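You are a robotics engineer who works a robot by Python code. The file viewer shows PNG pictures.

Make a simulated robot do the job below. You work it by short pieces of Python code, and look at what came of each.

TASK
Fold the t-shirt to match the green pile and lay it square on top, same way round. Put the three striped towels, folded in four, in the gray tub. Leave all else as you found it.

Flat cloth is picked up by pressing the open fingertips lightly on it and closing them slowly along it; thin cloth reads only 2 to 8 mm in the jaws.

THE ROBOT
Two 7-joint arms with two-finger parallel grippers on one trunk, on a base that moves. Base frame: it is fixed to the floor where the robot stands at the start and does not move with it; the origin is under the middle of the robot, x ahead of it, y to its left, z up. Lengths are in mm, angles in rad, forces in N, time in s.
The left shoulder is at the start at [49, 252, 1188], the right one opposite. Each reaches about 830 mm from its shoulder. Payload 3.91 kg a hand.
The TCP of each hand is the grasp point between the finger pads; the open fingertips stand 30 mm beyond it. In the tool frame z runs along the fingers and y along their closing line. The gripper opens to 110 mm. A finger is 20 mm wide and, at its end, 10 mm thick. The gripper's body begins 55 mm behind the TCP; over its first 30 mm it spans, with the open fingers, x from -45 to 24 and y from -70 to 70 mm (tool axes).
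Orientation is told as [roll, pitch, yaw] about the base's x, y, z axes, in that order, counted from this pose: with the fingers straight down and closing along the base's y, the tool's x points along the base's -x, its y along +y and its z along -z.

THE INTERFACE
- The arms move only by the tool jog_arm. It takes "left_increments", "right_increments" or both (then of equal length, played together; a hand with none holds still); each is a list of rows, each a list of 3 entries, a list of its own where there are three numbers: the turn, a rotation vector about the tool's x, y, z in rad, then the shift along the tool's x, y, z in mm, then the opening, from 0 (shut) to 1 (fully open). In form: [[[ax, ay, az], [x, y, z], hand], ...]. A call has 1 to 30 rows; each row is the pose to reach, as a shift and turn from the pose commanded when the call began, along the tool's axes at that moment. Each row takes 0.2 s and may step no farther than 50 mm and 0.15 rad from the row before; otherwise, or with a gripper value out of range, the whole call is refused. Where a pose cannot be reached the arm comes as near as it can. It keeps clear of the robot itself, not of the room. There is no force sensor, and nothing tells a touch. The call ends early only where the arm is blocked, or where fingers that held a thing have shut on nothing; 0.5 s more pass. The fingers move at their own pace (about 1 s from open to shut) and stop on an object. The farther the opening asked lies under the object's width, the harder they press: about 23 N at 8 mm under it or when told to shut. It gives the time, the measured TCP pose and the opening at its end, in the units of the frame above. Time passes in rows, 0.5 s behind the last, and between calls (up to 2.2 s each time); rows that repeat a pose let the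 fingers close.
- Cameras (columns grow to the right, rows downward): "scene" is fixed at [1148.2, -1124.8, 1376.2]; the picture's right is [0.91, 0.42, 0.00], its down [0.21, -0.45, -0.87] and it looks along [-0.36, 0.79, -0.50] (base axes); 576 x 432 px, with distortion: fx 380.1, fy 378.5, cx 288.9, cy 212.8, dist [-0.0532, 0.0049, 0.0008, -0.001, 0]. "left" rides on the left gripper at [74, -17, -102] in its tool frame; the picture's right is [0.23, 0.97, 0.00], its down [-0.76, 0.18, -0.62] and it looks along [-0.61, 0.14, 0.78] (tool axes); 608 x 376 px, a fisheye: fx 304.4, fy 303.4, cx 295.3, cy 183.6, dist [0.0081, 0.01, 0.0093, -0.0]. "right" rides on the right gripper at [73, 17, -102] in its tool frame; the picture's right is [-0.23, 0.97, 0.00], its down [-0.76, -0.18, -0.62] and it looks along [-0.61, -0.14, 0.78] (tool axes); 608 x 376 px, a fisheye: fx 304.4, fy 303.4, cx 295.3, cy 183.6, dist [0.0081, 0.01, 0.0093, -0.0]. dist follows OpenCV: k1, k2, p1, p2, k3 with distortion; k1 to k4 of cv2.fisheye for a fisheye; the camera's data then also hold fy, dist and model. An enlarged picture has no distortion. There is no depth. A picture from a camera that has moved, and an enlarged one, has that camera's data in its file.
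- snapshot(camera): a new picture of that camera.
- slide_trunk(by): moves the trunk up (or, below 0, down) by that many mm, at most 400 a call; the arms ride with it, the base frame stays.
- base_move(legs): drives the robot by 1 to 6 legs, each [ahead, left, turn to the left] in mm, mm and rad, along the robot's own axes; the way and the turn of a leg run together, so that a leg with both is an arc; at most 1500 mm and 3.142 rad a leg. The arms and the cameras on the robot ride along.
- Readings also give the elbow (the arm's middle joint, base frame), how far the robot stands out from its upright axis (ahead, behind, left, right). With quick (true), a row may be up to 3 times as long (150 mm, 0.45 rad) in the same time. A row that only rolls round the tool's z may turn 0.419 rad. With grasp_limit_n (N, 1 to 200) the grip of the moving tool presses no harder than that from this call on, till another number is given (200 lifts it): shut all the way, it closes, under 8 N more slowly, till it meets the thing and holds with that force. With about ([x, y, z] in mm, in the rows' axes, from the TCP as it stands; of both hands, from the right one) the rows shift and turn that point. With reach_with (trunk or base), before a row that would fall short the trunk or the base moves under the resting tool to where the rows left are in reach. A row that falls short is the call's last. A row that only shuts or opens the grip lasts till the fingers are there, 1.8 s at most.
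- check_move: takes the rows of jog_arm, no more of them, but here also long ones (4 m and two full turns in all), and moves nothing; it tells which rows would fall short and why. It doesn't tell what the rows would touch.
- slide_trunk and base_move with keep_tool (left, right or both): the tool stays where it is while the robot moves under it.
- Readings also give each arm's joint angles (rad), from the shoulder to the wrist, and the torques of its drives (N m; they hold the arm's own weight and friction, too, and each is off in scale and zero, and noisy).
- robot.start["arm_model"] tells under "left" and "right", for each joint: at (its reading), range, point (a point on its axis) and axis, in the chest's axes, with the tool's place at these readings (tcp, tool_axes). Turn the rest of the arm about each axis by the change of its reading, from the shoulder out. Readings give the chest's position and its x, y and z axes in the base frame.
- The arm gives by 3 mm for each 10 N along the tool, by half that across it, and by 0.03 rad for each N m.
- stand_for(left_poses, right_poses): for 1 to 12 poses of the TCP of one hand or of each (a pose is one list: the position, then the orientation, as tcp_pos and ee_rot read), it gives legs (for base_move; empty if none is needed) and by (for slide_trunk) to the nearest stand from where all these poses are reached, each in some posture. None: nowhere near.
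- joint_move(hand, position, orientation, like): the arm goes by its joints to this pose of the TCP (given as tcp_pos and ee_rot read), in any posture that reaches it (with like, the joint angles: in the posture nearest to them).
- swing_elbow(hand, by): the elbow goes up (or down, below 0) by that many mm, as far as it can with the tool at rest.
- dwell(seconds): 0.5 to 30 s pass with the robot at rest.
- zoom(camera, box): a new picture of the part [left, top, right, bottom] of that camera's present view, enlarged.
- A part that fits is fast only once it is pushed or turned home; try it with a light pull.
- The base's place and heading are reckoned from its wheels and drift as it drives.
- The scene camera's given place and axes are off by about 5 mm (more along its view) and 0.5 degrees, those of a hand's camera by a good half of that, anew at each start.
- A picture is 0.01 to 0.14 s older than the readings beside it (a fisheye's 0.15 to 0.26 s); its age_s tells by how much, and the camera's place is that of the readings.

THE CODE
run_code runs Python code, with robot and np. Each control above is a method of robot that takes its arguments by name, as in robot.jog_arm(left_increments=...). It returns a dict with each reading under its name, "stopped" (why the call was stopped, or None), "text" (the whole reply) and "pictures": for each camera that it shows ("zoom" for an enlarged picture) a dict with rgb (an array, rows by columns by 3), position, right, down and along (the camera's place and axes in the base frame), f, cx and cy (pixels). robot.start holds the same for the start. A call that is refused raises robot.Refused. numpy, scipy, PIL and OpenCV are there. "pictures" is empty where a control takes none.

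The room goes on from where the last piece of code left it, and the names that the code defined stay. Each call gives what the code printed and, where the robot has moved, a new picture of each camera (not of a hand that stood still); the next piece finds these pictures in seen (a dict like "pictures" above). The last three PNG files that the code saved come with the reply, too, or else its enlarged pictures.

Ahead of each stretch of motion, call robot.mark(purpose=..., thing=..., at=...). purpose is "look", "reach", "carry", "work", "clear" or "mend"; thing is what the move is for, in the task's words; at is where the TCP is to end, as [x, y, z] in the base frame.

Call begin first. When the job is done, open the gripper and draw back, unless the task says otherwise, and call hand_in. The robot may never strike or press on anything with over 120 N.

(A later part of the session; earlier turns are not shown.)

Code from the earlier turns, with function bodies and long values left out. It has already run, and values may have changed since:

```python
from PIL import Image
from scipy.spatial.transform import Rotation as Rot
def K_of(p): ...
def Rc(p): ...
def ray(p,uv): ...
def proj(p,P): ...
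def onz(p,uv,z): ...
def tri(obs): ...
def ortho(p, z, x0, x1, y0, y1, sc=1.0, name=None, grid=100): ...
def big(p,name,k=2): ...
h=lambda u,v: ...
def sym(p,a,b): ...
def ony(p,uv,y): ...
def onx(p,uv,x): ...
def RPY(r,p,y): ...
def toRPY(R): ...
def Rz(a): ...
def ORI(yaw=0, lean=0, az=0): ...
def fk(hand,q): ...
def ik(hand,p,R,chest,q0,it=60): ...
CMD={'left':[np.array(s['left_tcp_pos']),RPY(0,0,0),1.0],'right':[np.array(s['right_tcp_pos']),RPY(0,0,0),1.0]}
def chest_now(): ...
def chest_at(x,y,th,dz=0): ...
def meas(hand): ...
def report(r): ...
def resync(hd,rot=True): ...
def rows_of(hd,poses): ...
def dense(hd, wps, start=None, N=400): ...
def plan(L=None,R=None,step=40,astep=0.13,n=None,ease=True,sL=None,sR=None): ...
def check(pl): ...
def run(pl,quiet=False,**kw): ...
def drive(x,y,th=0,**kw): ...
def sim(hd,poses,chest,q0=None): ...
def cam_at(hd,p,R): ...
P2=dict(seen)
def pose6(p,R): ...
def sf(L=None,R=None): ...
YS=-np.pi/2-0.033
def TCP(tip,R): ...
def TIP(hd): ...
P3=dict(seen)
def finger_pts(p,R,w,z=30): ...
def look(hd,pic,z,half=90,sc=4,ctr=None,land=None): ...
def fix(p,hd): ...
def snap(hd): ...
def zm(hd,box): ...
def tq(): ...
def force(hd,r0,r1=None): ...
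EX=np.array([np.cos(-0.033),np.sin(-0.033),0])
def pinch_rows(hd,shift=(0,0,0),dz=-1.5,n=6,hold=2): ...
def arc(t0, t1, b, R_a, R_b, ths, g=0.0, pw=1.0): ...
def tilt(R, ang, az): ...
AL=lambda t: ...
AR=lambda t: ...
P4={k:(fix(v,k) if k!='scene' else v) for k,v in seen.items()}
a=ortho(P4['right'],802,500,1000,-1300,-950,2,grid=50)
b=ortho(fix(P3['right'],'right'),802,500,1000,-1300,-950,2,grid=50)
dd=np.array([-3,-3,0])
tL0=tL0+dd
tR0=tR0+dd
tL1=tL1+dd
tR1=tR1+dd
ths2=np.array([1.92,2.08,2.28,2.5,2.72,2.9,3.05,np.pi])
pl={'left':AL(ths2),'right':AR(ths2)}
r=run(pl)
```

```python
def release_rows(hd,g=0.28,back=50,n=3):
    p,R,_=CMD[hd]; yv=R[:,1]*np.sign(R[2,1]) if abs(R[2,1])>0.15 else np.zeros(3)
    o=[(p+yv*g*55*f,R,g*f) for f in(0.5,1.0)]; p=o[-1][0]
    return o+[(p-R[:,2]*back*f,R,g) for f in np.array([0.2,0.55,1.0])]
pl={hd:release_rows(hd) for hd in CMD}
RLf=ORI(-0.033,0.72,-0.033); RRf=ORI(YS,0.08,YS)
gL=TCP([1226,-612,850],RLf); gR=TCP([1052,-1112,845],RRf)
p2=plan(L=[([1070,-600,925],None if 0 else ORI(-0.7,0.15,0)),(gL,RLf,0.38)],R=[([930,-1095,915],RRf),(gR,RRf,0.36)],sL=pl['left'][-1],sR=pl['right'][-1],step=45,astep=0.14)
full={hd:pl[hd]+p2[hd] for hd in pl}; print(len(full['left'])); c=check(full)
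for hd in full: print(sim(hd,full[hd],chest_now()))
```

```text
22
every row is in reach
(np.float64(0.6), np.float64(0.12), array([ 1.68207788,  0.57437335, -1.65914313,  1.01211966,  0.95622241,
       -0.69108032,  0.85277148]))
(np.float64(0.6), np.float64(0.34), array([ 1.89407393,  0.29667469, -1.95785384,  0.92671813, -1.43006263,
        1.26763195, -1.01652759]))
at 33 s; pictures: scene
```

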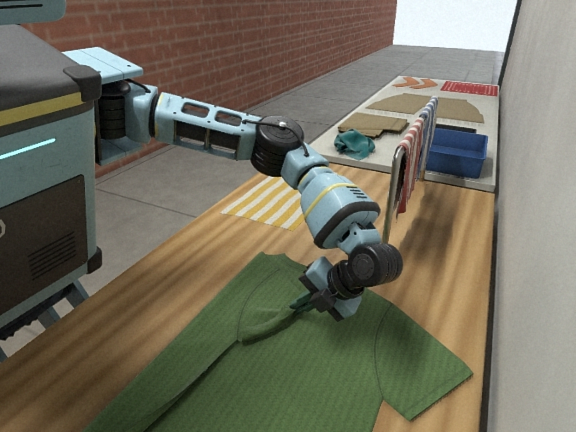

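```python
robot.mark(purpose='clear',thing='t-shirt',at=pl['left'][-1][0].tolist())
r=run(pl)
ortho(snap('scene'),806,450,1300,-1150,-350,1.2,'o1.png',grid=50)
```

```text
left [ 952.6 -594.2  887.4] rpy [-0.745, -0.002, -1.599] w 30.4 | off [0.4 0.2 0.4] [-0.002 -0.005  0.005] q [ 1.75  0.6  -1.75  1.04  1.95 -1.89 -1.05]
right [  793.4 -1076.9   884.5] rpy [-0.768, -0.162, -1.454] w 31.0 | off [-0.1  0.  -0.1] [-0.002  0.006 -0.002] q [ 1.92  0.46 -2.06  1.6  -1.09  1.68 -0.68]
t 34.6 base [439.4, -851.3, -0.101] chest [473.9, -851.6, 1195.4] pitch 0.37
at 35 s; pictures: scene, right, left, o1.png
```

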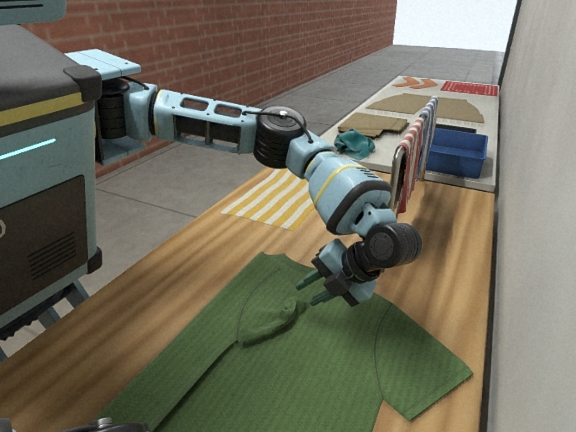

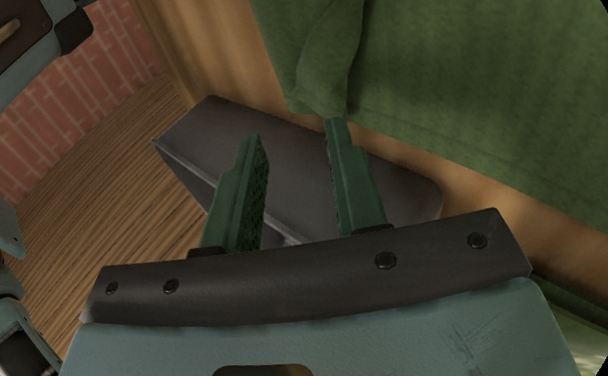

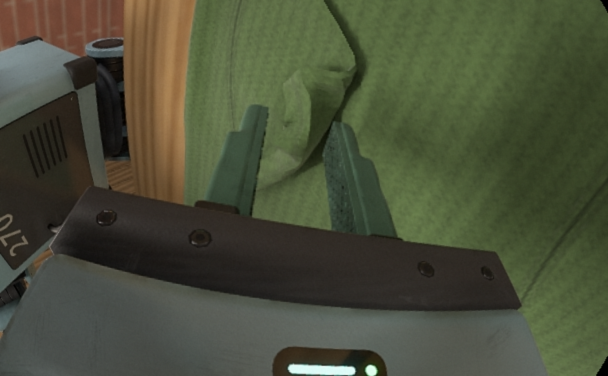

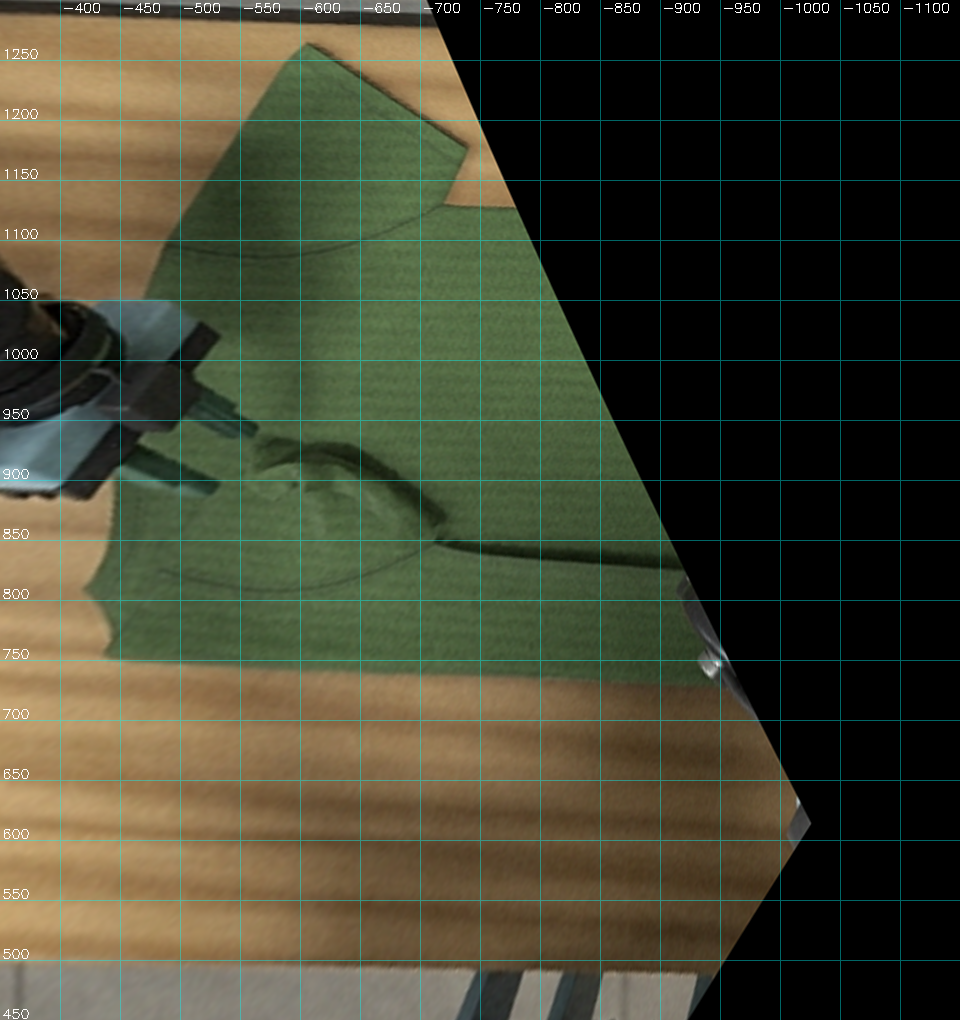

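```python
zl=zm('left',[220,0,420,200]); zr=zm('right',[230,0,410,150]); zs=zm('scene',[220,270,330,360])
big(zl,'o1.png',1);big(zr,'o2.png',1);big(zs,'o3.png',2)
print(onz(zl,[[200,380],[250,200],[410,200],[270,480]],812).round(), )
```

```text
[[ 880. -617.  812.]
 [ 884. -566.  812.]
 [ 927. -553.  812.]
 [ 912. -633.  812.]]
at 35 s; pictures: o1.png, o2.png, o3.png
```

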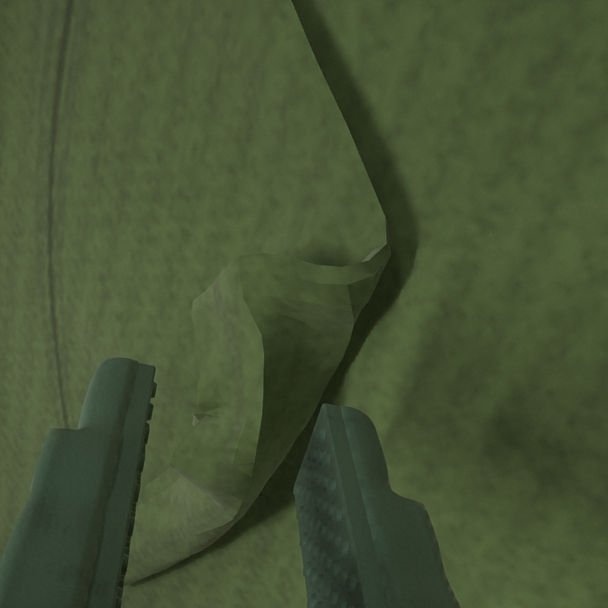

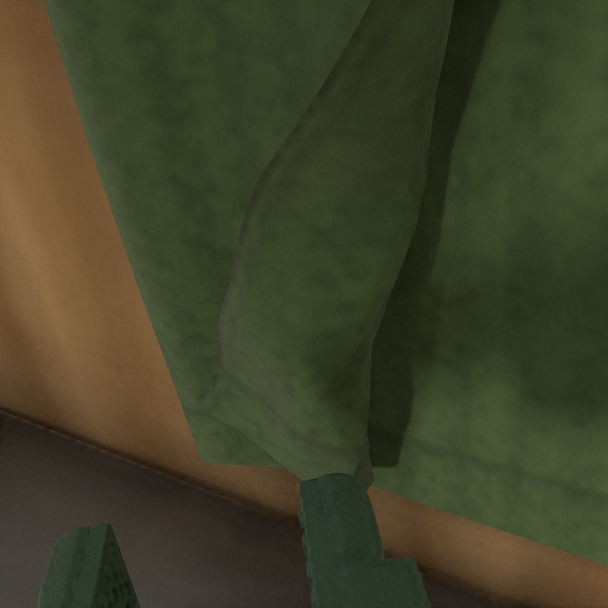

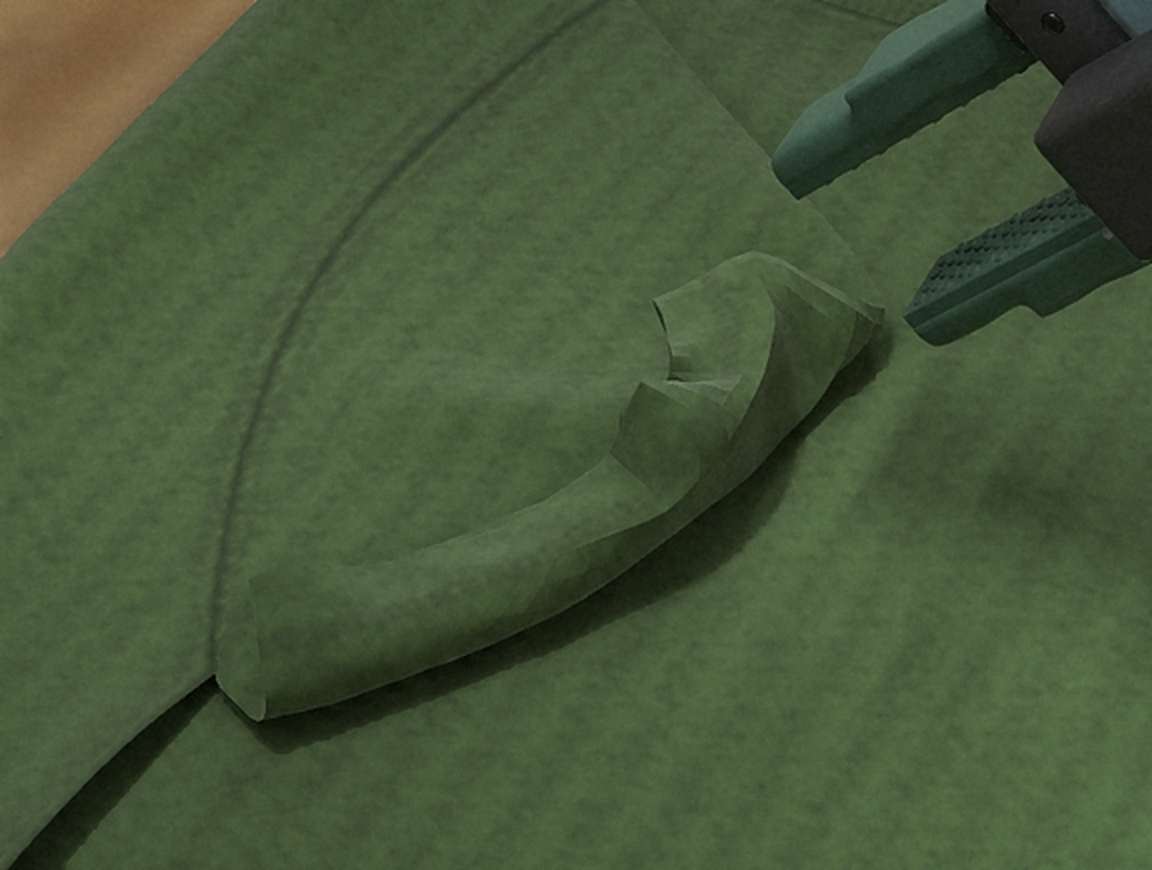

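```python
def Wp(tip,R,g=None): return (TCP(tip,R),R,g)
RLs=ORI(-0.35); dL=np.array([np.cos(-0.35),np.sin(-0.35),0])
a=np.array([852,-612,812.])
RRs=tilt(ORI(YS,0.22,YS),0.3,np.pi-0.033)
b=np.array([738,-1080,813.])
p1=plan(L=[Wp([875,-608,850],ORI(-0.65),0.55),Wp(a+[0,0,2],RLs,0.62)],R=[Wp([738,-1080,850],RRs,0.12),Wp(b,RRs,0.1)],step=30,astep=0.145)
p2=plan(L=[Wp(a+dL*30,RLs),Wp(a+dL*105-[0,0,1],RLs),Wp(a+dL*135+[0,0,25],RLs)],R=[Wp(b+EX*30,RRs),Wp(b+EX*75-[0,0,2],RRs),Wp(b+EX*105+[0,0,25],RRs)],sL=p1['left'][-1],sR=p1['right'][-1],step=20)
pl={hd:p1[hd]+p2[hd] for hd in p1}; print(len(p1['left']),len(p2['left'])); c=check(pl)
robot.mark(purpose='mend',thing='t-shirt',at=pl['left'][-1][0].tolist())
r=run(pl)
ortho(snap('scene'),806,450,1300,-1150,-350,1.2,'o1.png',grid=50)
```

```text
12 9
every row is in reach
left [ 979.9 -657.8  867.7] rpy [0.0, 0.0, -0.342] w 69.1 | off [1.1 0.5 0.7] [0.    0.    0.008] q [ 1.82  0.75 -1.78  1.63  1.46 -1.28  0.67]
right [  851.9 -1077.7   865.4] rpy [-0.311, -0.218, -1.54] w 10.5 | off [ 0.1 -0.5 -0.6] [-0.008  0.004 -0.003] q [ 2.    0.47 -2.1   1.69 -1.4   1.41 -0.52]
t 39.5 base [439.4, -851.3, -0.101] chest [474.2, -851.8, 1194.0] pitch 0.373
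at 40 s; pictures: scene, right, left, o1.png
```

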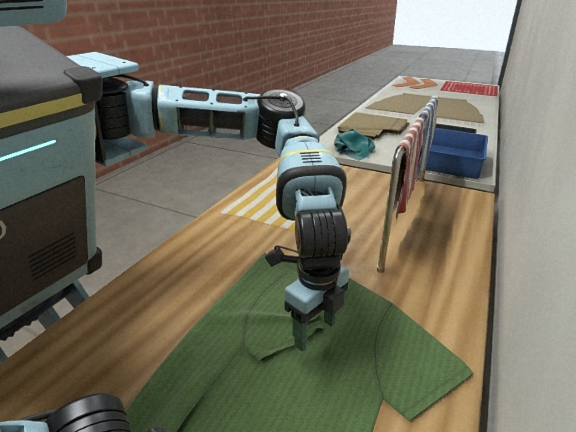

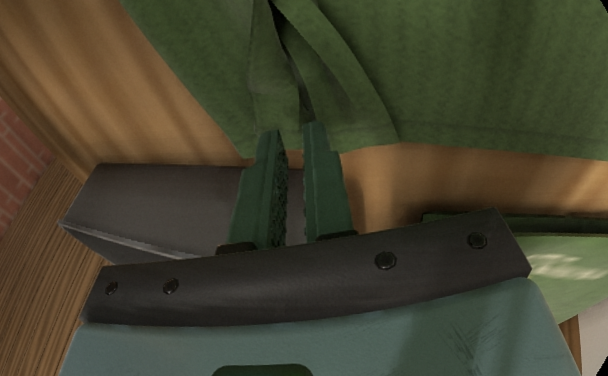

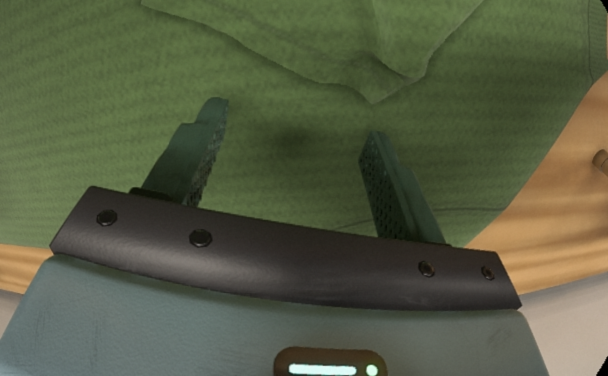

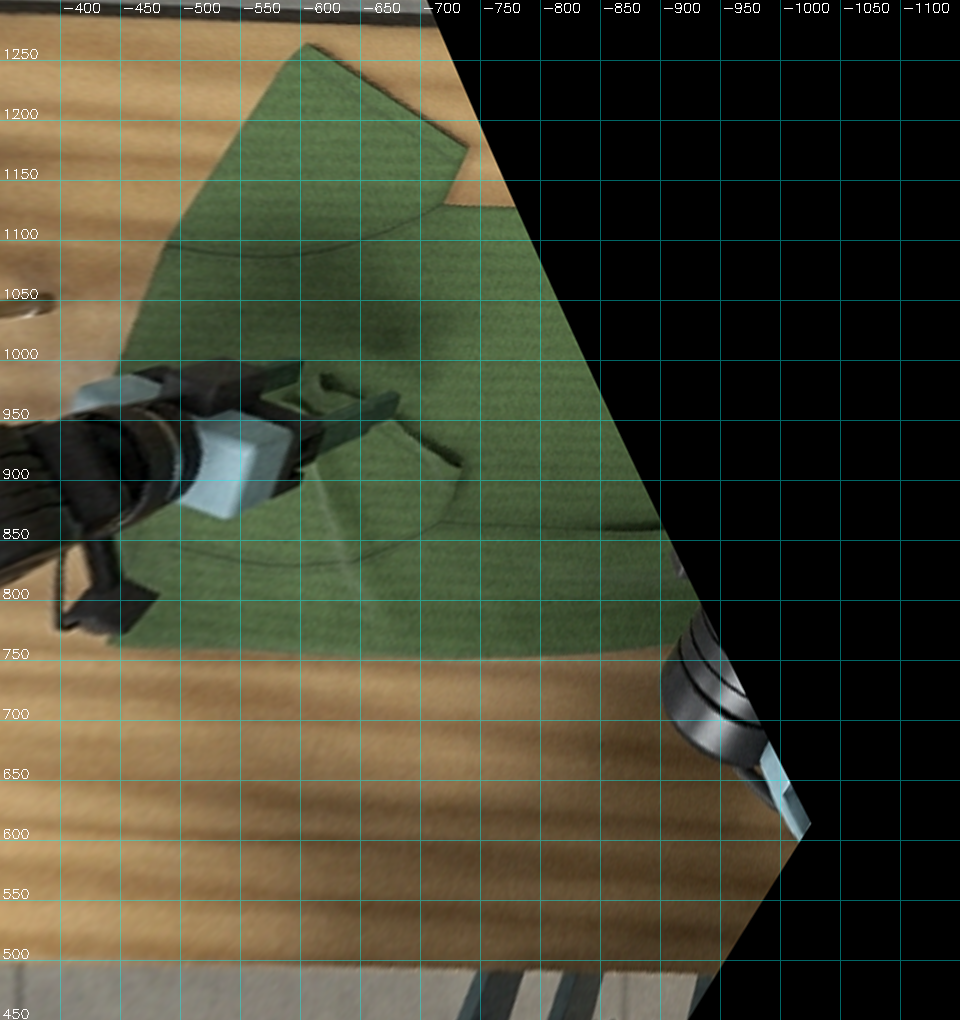

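```python
P5={k:(fix(v,k) if k!='scene' else v) for k,v in seen.items()}
ortho(P5['right'],806,680,1080,-1200,-950,3,'o1.png',grid=50)
zr=zm('right',[200,0,420,200]); big(zr,'o2.png',2)
zs=zm('scene',[110,300,330,432]); big(zs,'o3.png',2)
```

```text
at 40 s; pictures: o1.png, o2.png, o3.png
```

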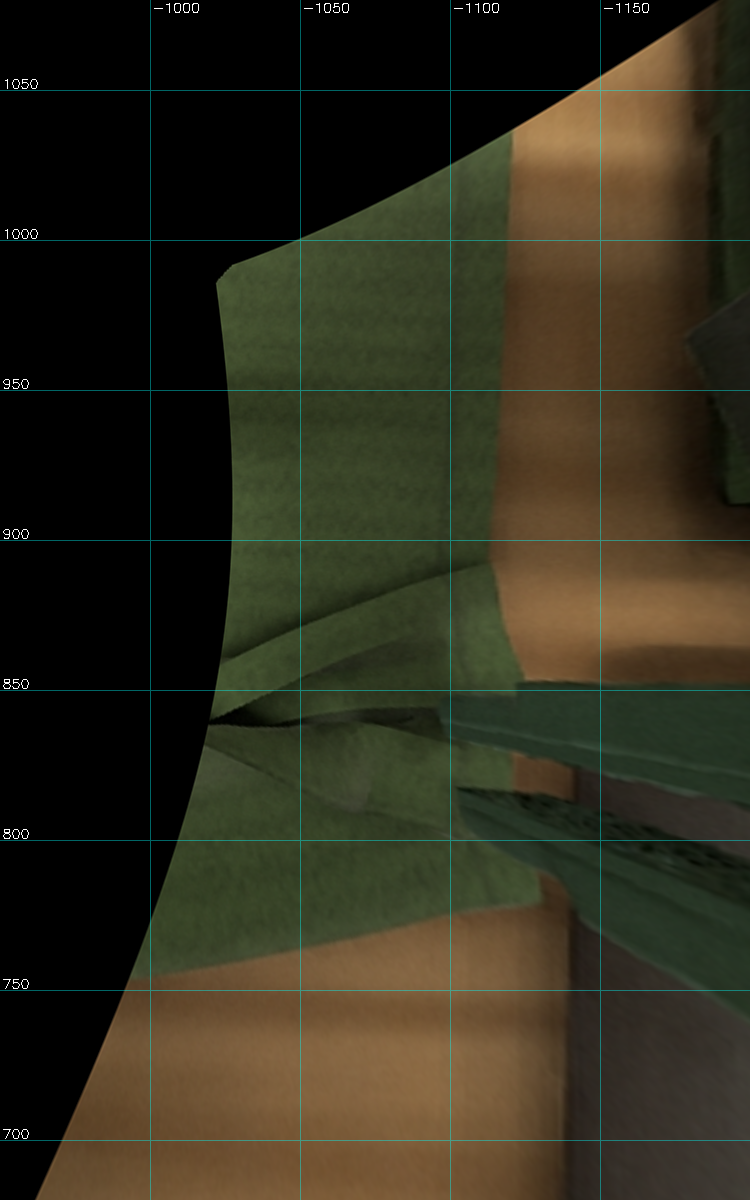

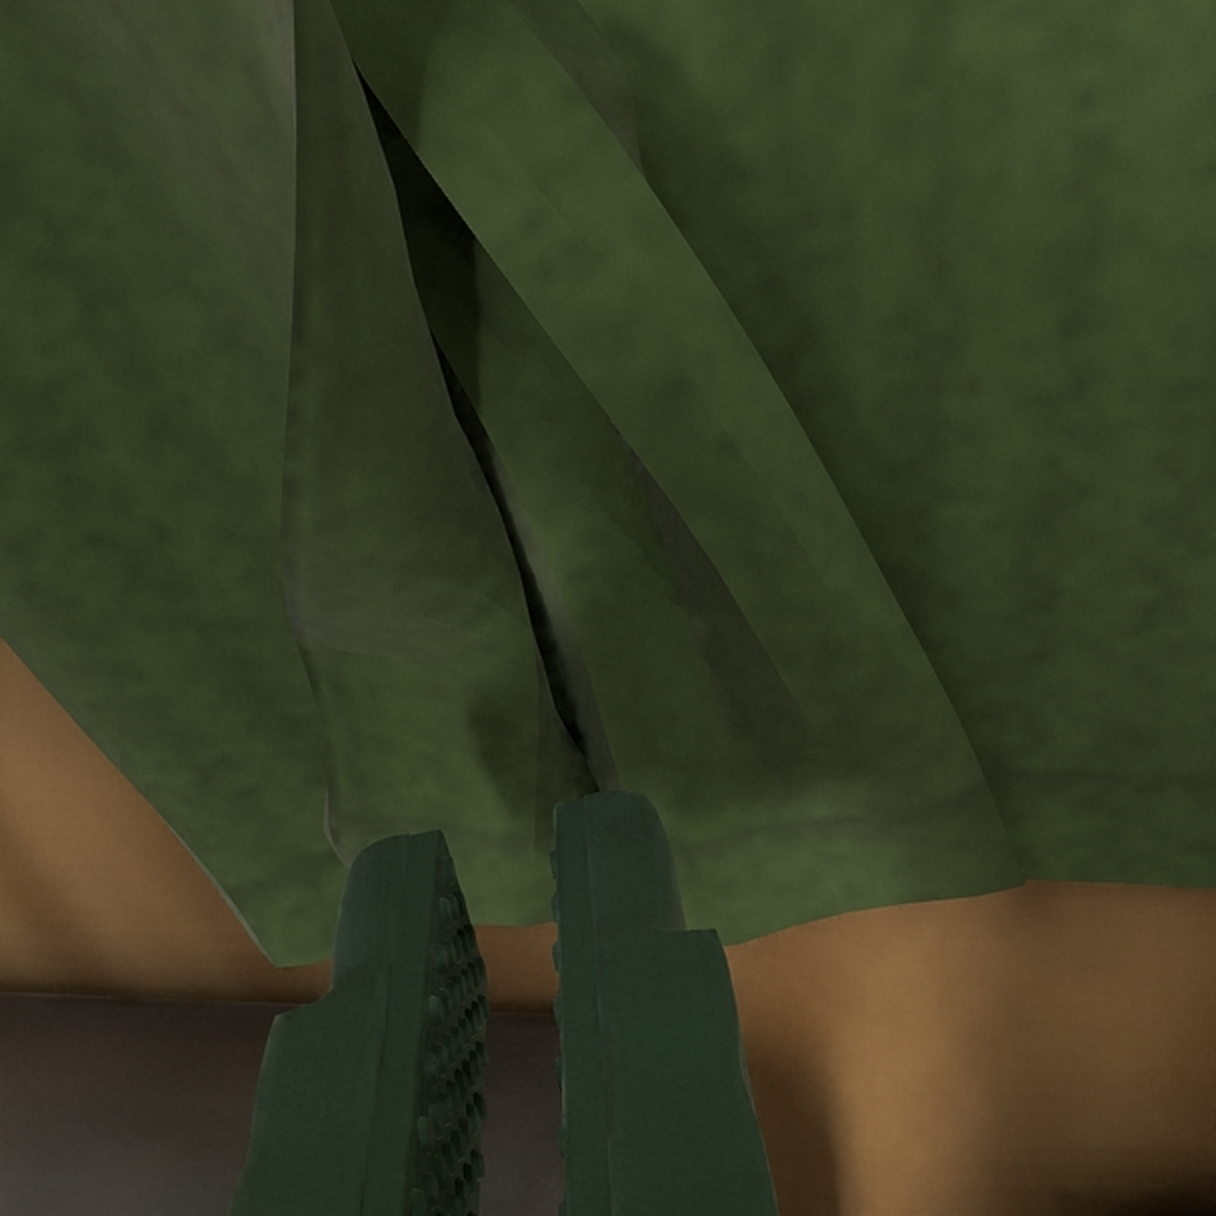

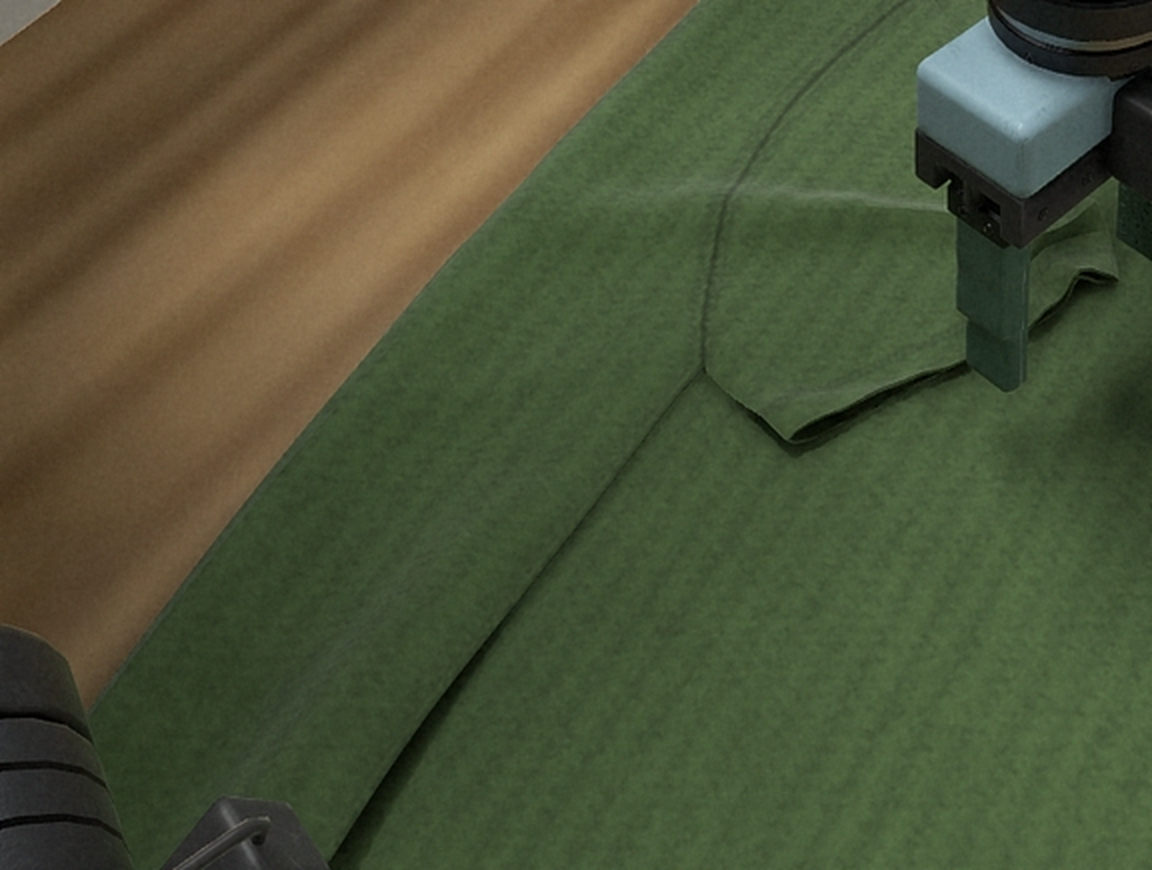

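```python
def two(xn,xf,y,zn,zf,base=None):
    # inner faces of the near and far finger at xn, xf; their lowest edges at zn, zf
    w=xf-xn; t=np.arcsin((zf-zn)/(w+10)); R=tilt(ORI(YS,0.1,YS),t,-0.033)
    zc=zf-w/2*np.sin(t)+1.0; return (TCP([(xn+xf)/2,y,zc],R),R,w/110)
first=two(792,812,-1085,801,807.5)
p1=plan(L=[([1090,-635,885],ORI(-0.2,0.3,-0.1),0.5),(TCP([1226,-612,850],RLf),RLf,0.38)],R=[(first[0]+[8,0,28],first[1],first[2]),(first[0],first[1],first[2])],step=35)
dr=[two(792,812,-1085,801,807.5)]+[two(792-66*f,812,-1085+1.5*f,801,807.5) for f in np.linspace(0,1,9)[1:]]
dr+=[dr[-1],(dr[-1][0]+[0,0,12],dr[-1][1],dr[-1][2]),(dr[-1][0]+[8,0,40],dr[-1][1],dr[-1][2])]
pl={'left':p1['left']+[p1['left'][-1]]*len(dr),'right':p1['right']+dr}; print(len(pl['left'])); c=check(pl)
robot.mark(purpose='mend',thing='t-shirt',at=dr[-1][0].tolist())
r=run(pl)
ortho(snap('right'),806,640,1040,-1200,-950,3,'o1.png',grid=50)
ortho(snap('scene'),806,450,1300,-1150,-350,1.2,'o2.png',grid=50)
```

```text
20
every row is in reach
left [1206.7 -609.2  873.9] rpy [0.003, -0.724, -0.028] w 41.2 | off [0.5 2.1 1.3] [ 0.002 -0.004  0.007] q [ 1.71  0.58 -1.71  1.01  0.97 -0.68  0.88]
right [  775.5 -1080.9   875.1] rpy [0.065, -0.103, -1.607] w 86.5 | off [ 0.4 -0.5 -0.3] [-0.003  0.003  0.003] q [ 2.06  0.72 -2.16  2.27 -1.92  1.23 -0.03]
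t 44.0 base [439.4, -851.3, -0.101] chest [473.5, -851.7, 1195.7] pitch 0.369
at 44 s; pictures: scene, right, left, o1.png, o2.png
```

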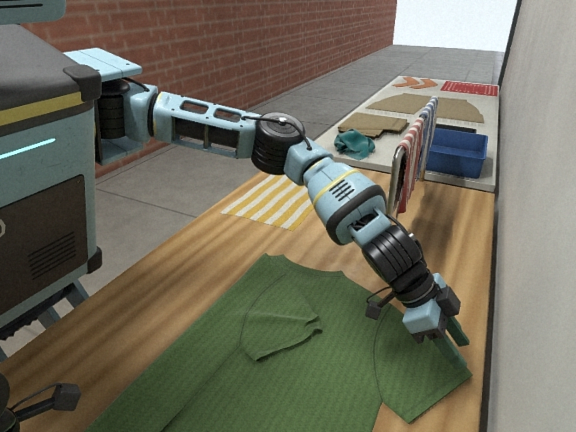

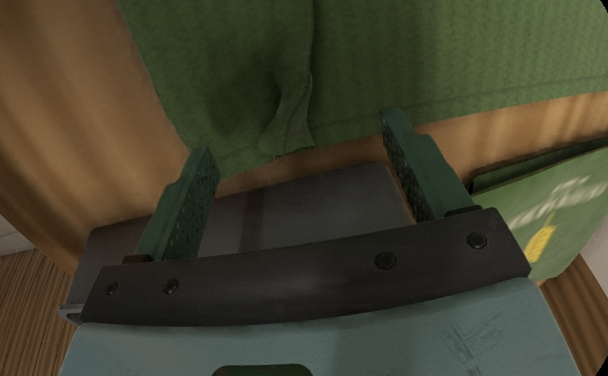

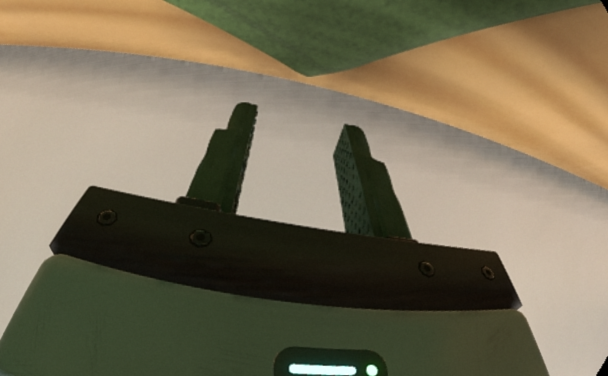

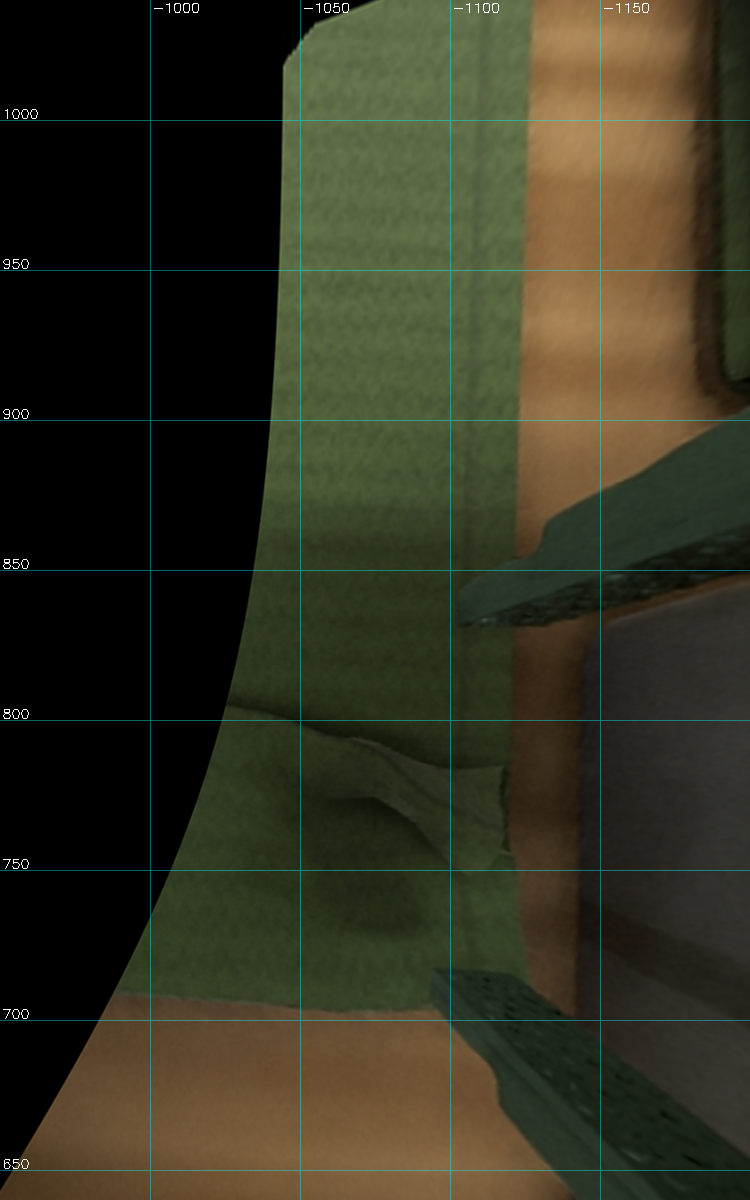

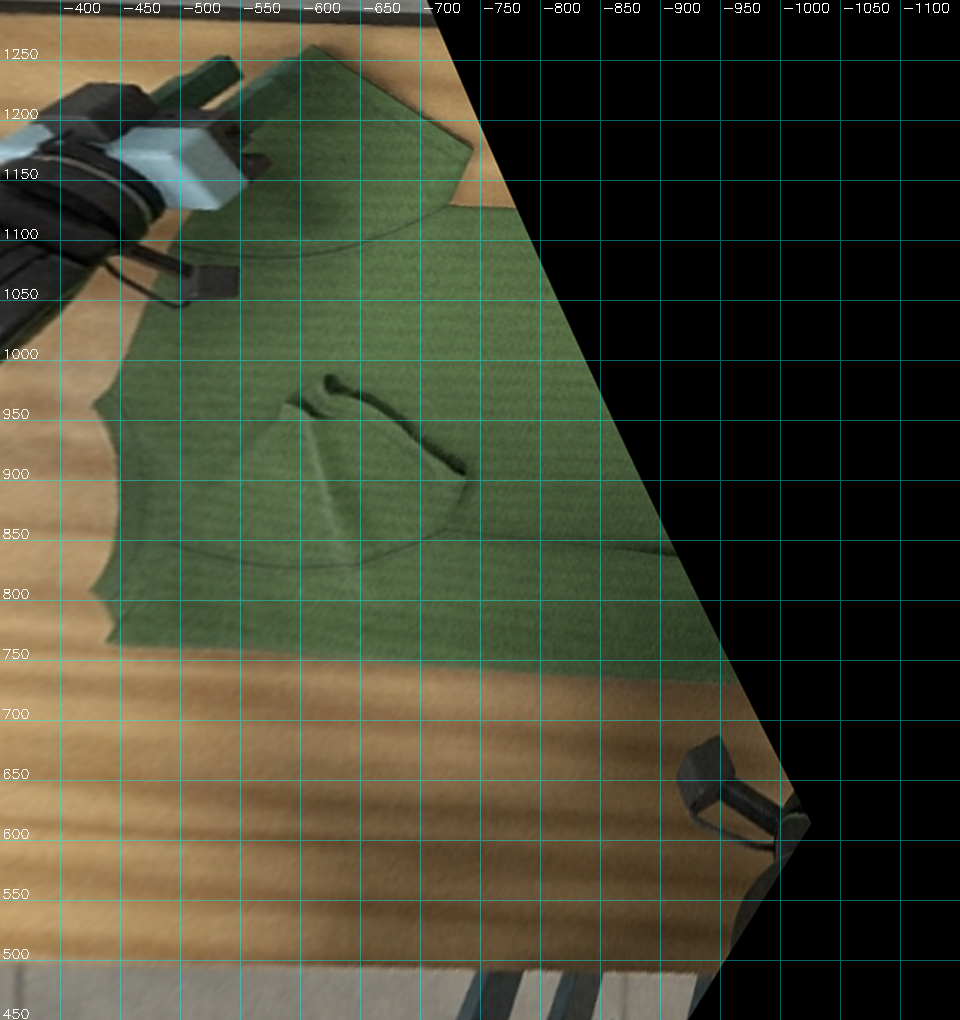

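```python
zr=zm('right',[220,30,380,190]); big(zr,'o1.png',1)
P6={k:snap(k) for k in('left','right')}
Image.fromarray(look('left',P6['left'],805,half=100)).save('o2.png')
```

```text
at 44 s; pictures: o1.png, o2.png
```

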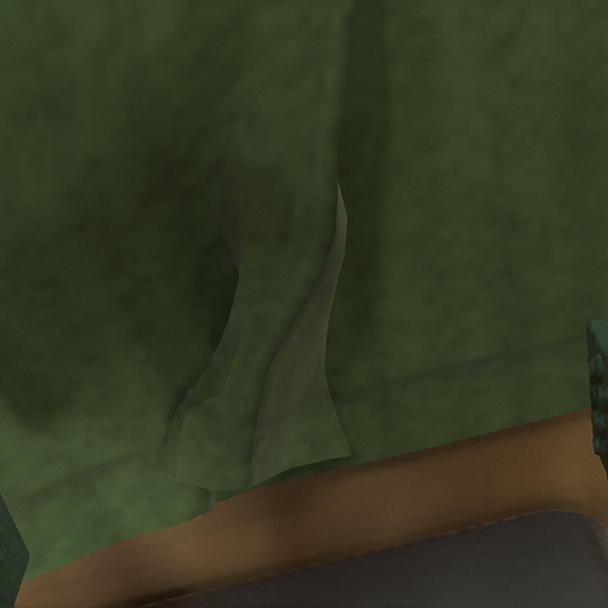

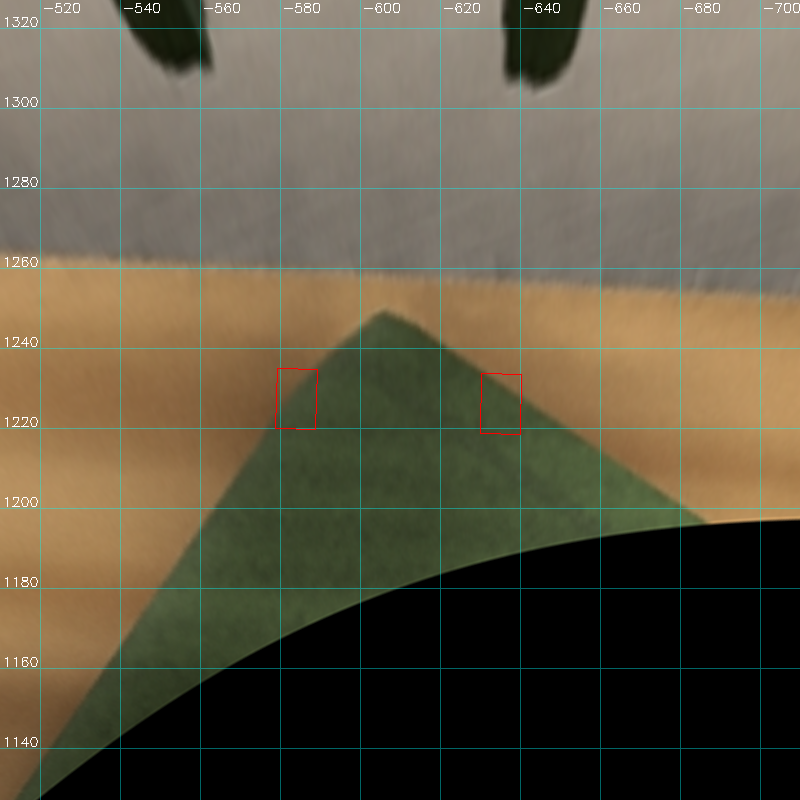

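```python
RRf=ORI(YS,0.1,YS); RRf=Rot.from_rotvec([0,-0.004,0]).as_matrix()@RRf
pl=plan(L=[Wp([1227,-615,820],RLf,0.36)],R=[Wp([950,-1100,860],RRf,0.4),Wp([1068,-1110,822],RRf,0.31)],step=45)
c=check(pl)
robot.mark(purpose='reach',thing='t-shirt',at=pl['right'][-1][0].tolist())
r=run(pl); tq(); rfree=r
Image.fromarray(np.hstack([look('left',snap('left'),804),look('right',snap('right'),802)])).save('o1.png')
```

```text
every row is in reach
left [1207.9 -612.6  844.6] rpy [0.003, -0.724, -0.029] w 41.2 | off [0.7 1.7 2. ] [ 0.002 -0.004  0.006] q [ 1.66  0.53 -1.7   0.94  0.95 -0.63  0.88]
right [ 1068.2 -1107.2   849.7] rpy [-0.004, -0.106, -1.604] w 35.6 | off [ 0.2 -0.2 -2.2] [-0.006  0.008 -0.001] q [ 1.82  0.19 -1.94  0.7  -1.44  1.27 -1.11]
t 46.3 base [439.4, -851.3, -0.101] chest [473.9, -851.6, 1194.7] pitch 0.371
left tq [19.93, 2.08, 6.9, -0.85, -0.25, 0.4, 0.05] tip [1227.8 -613.1  822.1]
right tq [20.55, 0.53, 4.25, -2.14, -0.07, -0.09, -0.15] tip [ 1068.  -1110.4   819.9]
at 46 s; pictures: scene, right, left, o1.png
```

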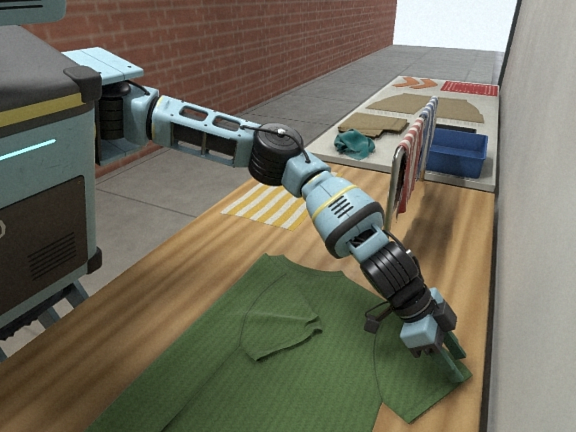

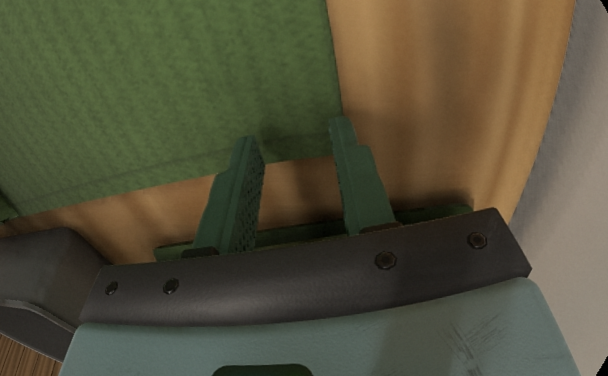

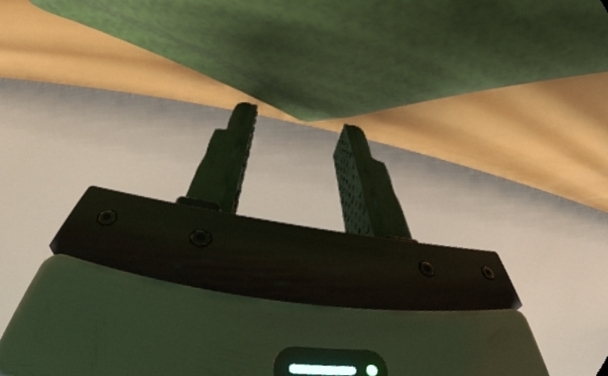

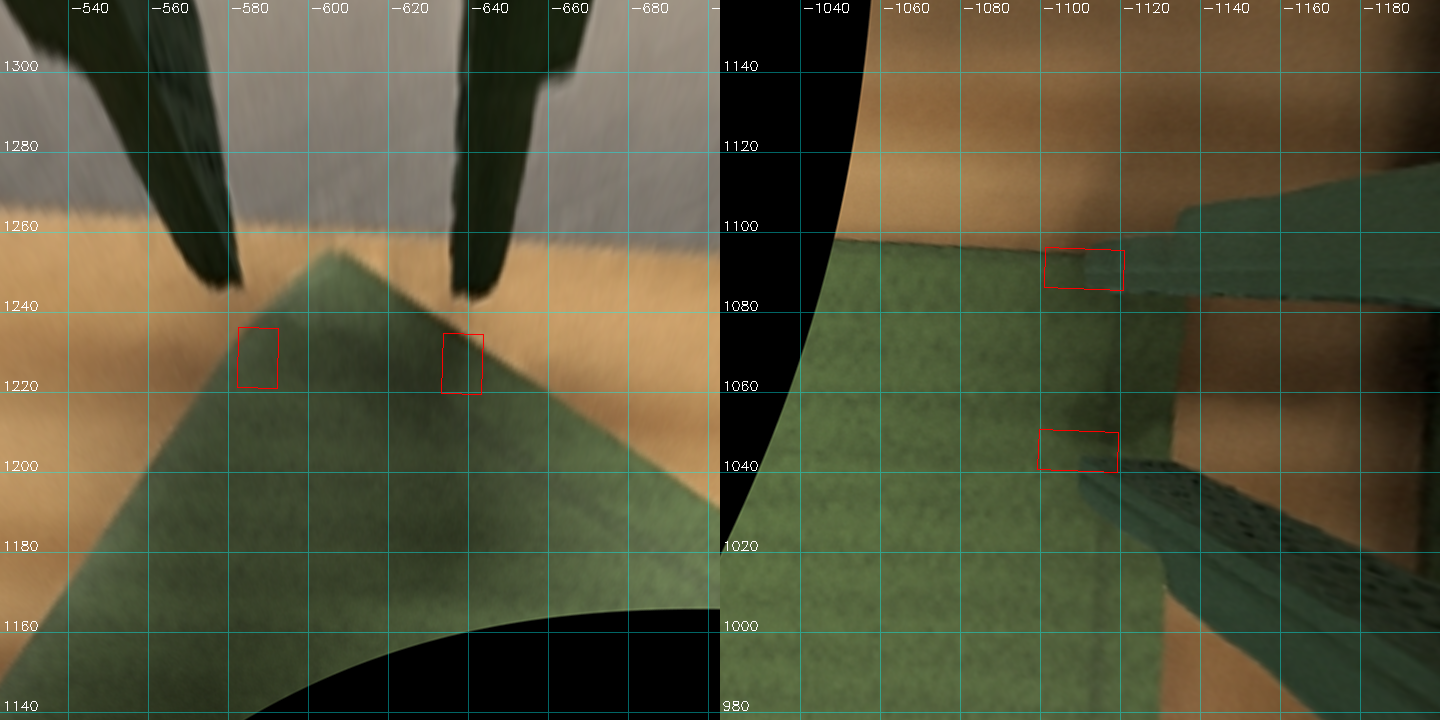

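```python
for hd in CMD: resync(hd,rot=False)
pl={'left':[Wp([1223,-617,815],RLf,0.36),Wp([1222,-617,808],RLf,0.36)],'right':[Wp([1068,-1110.5,808],RRf,0.31),Wp([1068,-1110.5,798],RRf,0.31)]}
r=run(pl); tq(); print(force('left',rfree),force('right',rfree))
```

```text
left [1202.4 -616.9  833.3] rpy [0.002, -0.726, -0.028] w 39.1 | off [ 0.2 -0.6  2.7] [ 0.001 -0.006  0.006] q [ 1.63  0.52 -1.7   0.94  0.92 -0.62  0.91]
right [ 1067.2 -1108.1   830.7] rpy [-0.003, -0.103, -1.602] w 32.9 | off [-0.8 -0.6  2.8] [-0.003  0.007  0.001] q [ 1.78  0.16 -1.94  0.64 -1.44  1.25 -1.14]
t 47.3 base [439.4, -851.3, -0.101] chest [472.6, -851.8, 1194.9] pitch 0.37
left tq [16.15, 2.08, 5.18, 0.08, 0.21, -0.09, 0.11] tip [1222.3 -617.4  810.9]
right tq [17.48, -0.12, 3.27, -1.43, 0.02, -0.17, -0.15] tip [ 1067.  -1111.2   800.9]
[2.7 0.2 3.9] [-0.1 -0.5  5.2]
at 47 s; pictures: scene, right, left
```

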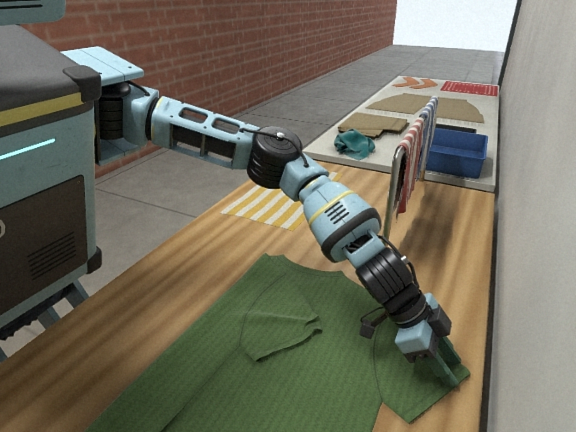

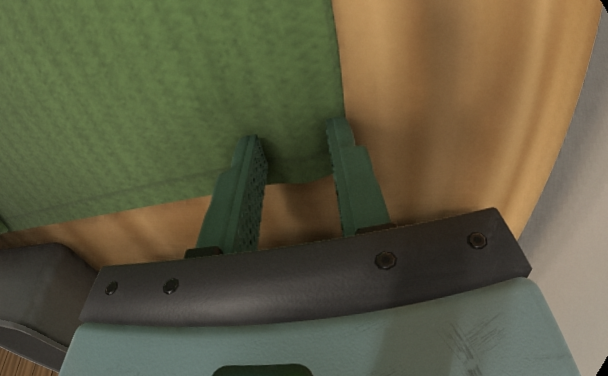

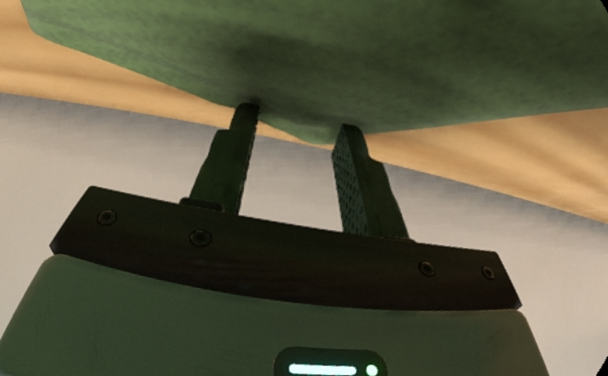

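```python
robot.mark(purpose='work',thing='t-shirt',at=(CMD['right'][0]-14*EX).tolist())
pl={'left':pinch_rows('left',(0,0,0),dz=-0.7),'right':pinch_rows('right',-14*EX,dz=-0.5)}
r=run(pl); tq()
big(zm('left',[200,40,400,200]),'o1.png',1); big(zm('right',[200,40,400,200]),'o2.png',1)
```

```text
left [1202.2 -617.   833.2] rpy [-0.005, -0.733, -0.022] w 3.1 | off [-0.  -0.7  3.3] [-0.004 -0.013  0.008] q [ 1.63  0.53 -1.7   0.95  0.9  -0.61  0.93]
right [ 1053.8 -1107.    830.7] rpy [0.005, -0.103, -1.602] w 2.8 | off [-0.2  0.   3.3] [-0.003 -0.001  0.002] q [ 1.81  0.24 -1.96  0.81 -1.47  1.22 -1.04]
t 49.3 base [439.4, -851.3, -0.101] chest [472.6, -851.8, 1194.6] pitch 0.37
left tq [15.49, 1.77, 4.9, -0.29, 0.16, -0.17, 0.04] tip [1222.3 -617.6  810.9]
right tq [17.07, 0.38, 3.52, -1.99, -0.08, 0.17, -0.19] tip [ 1053.9 -1110.1   800.9]
at 49 s; pictures: scene, right, left, o1.png, o2.png
```

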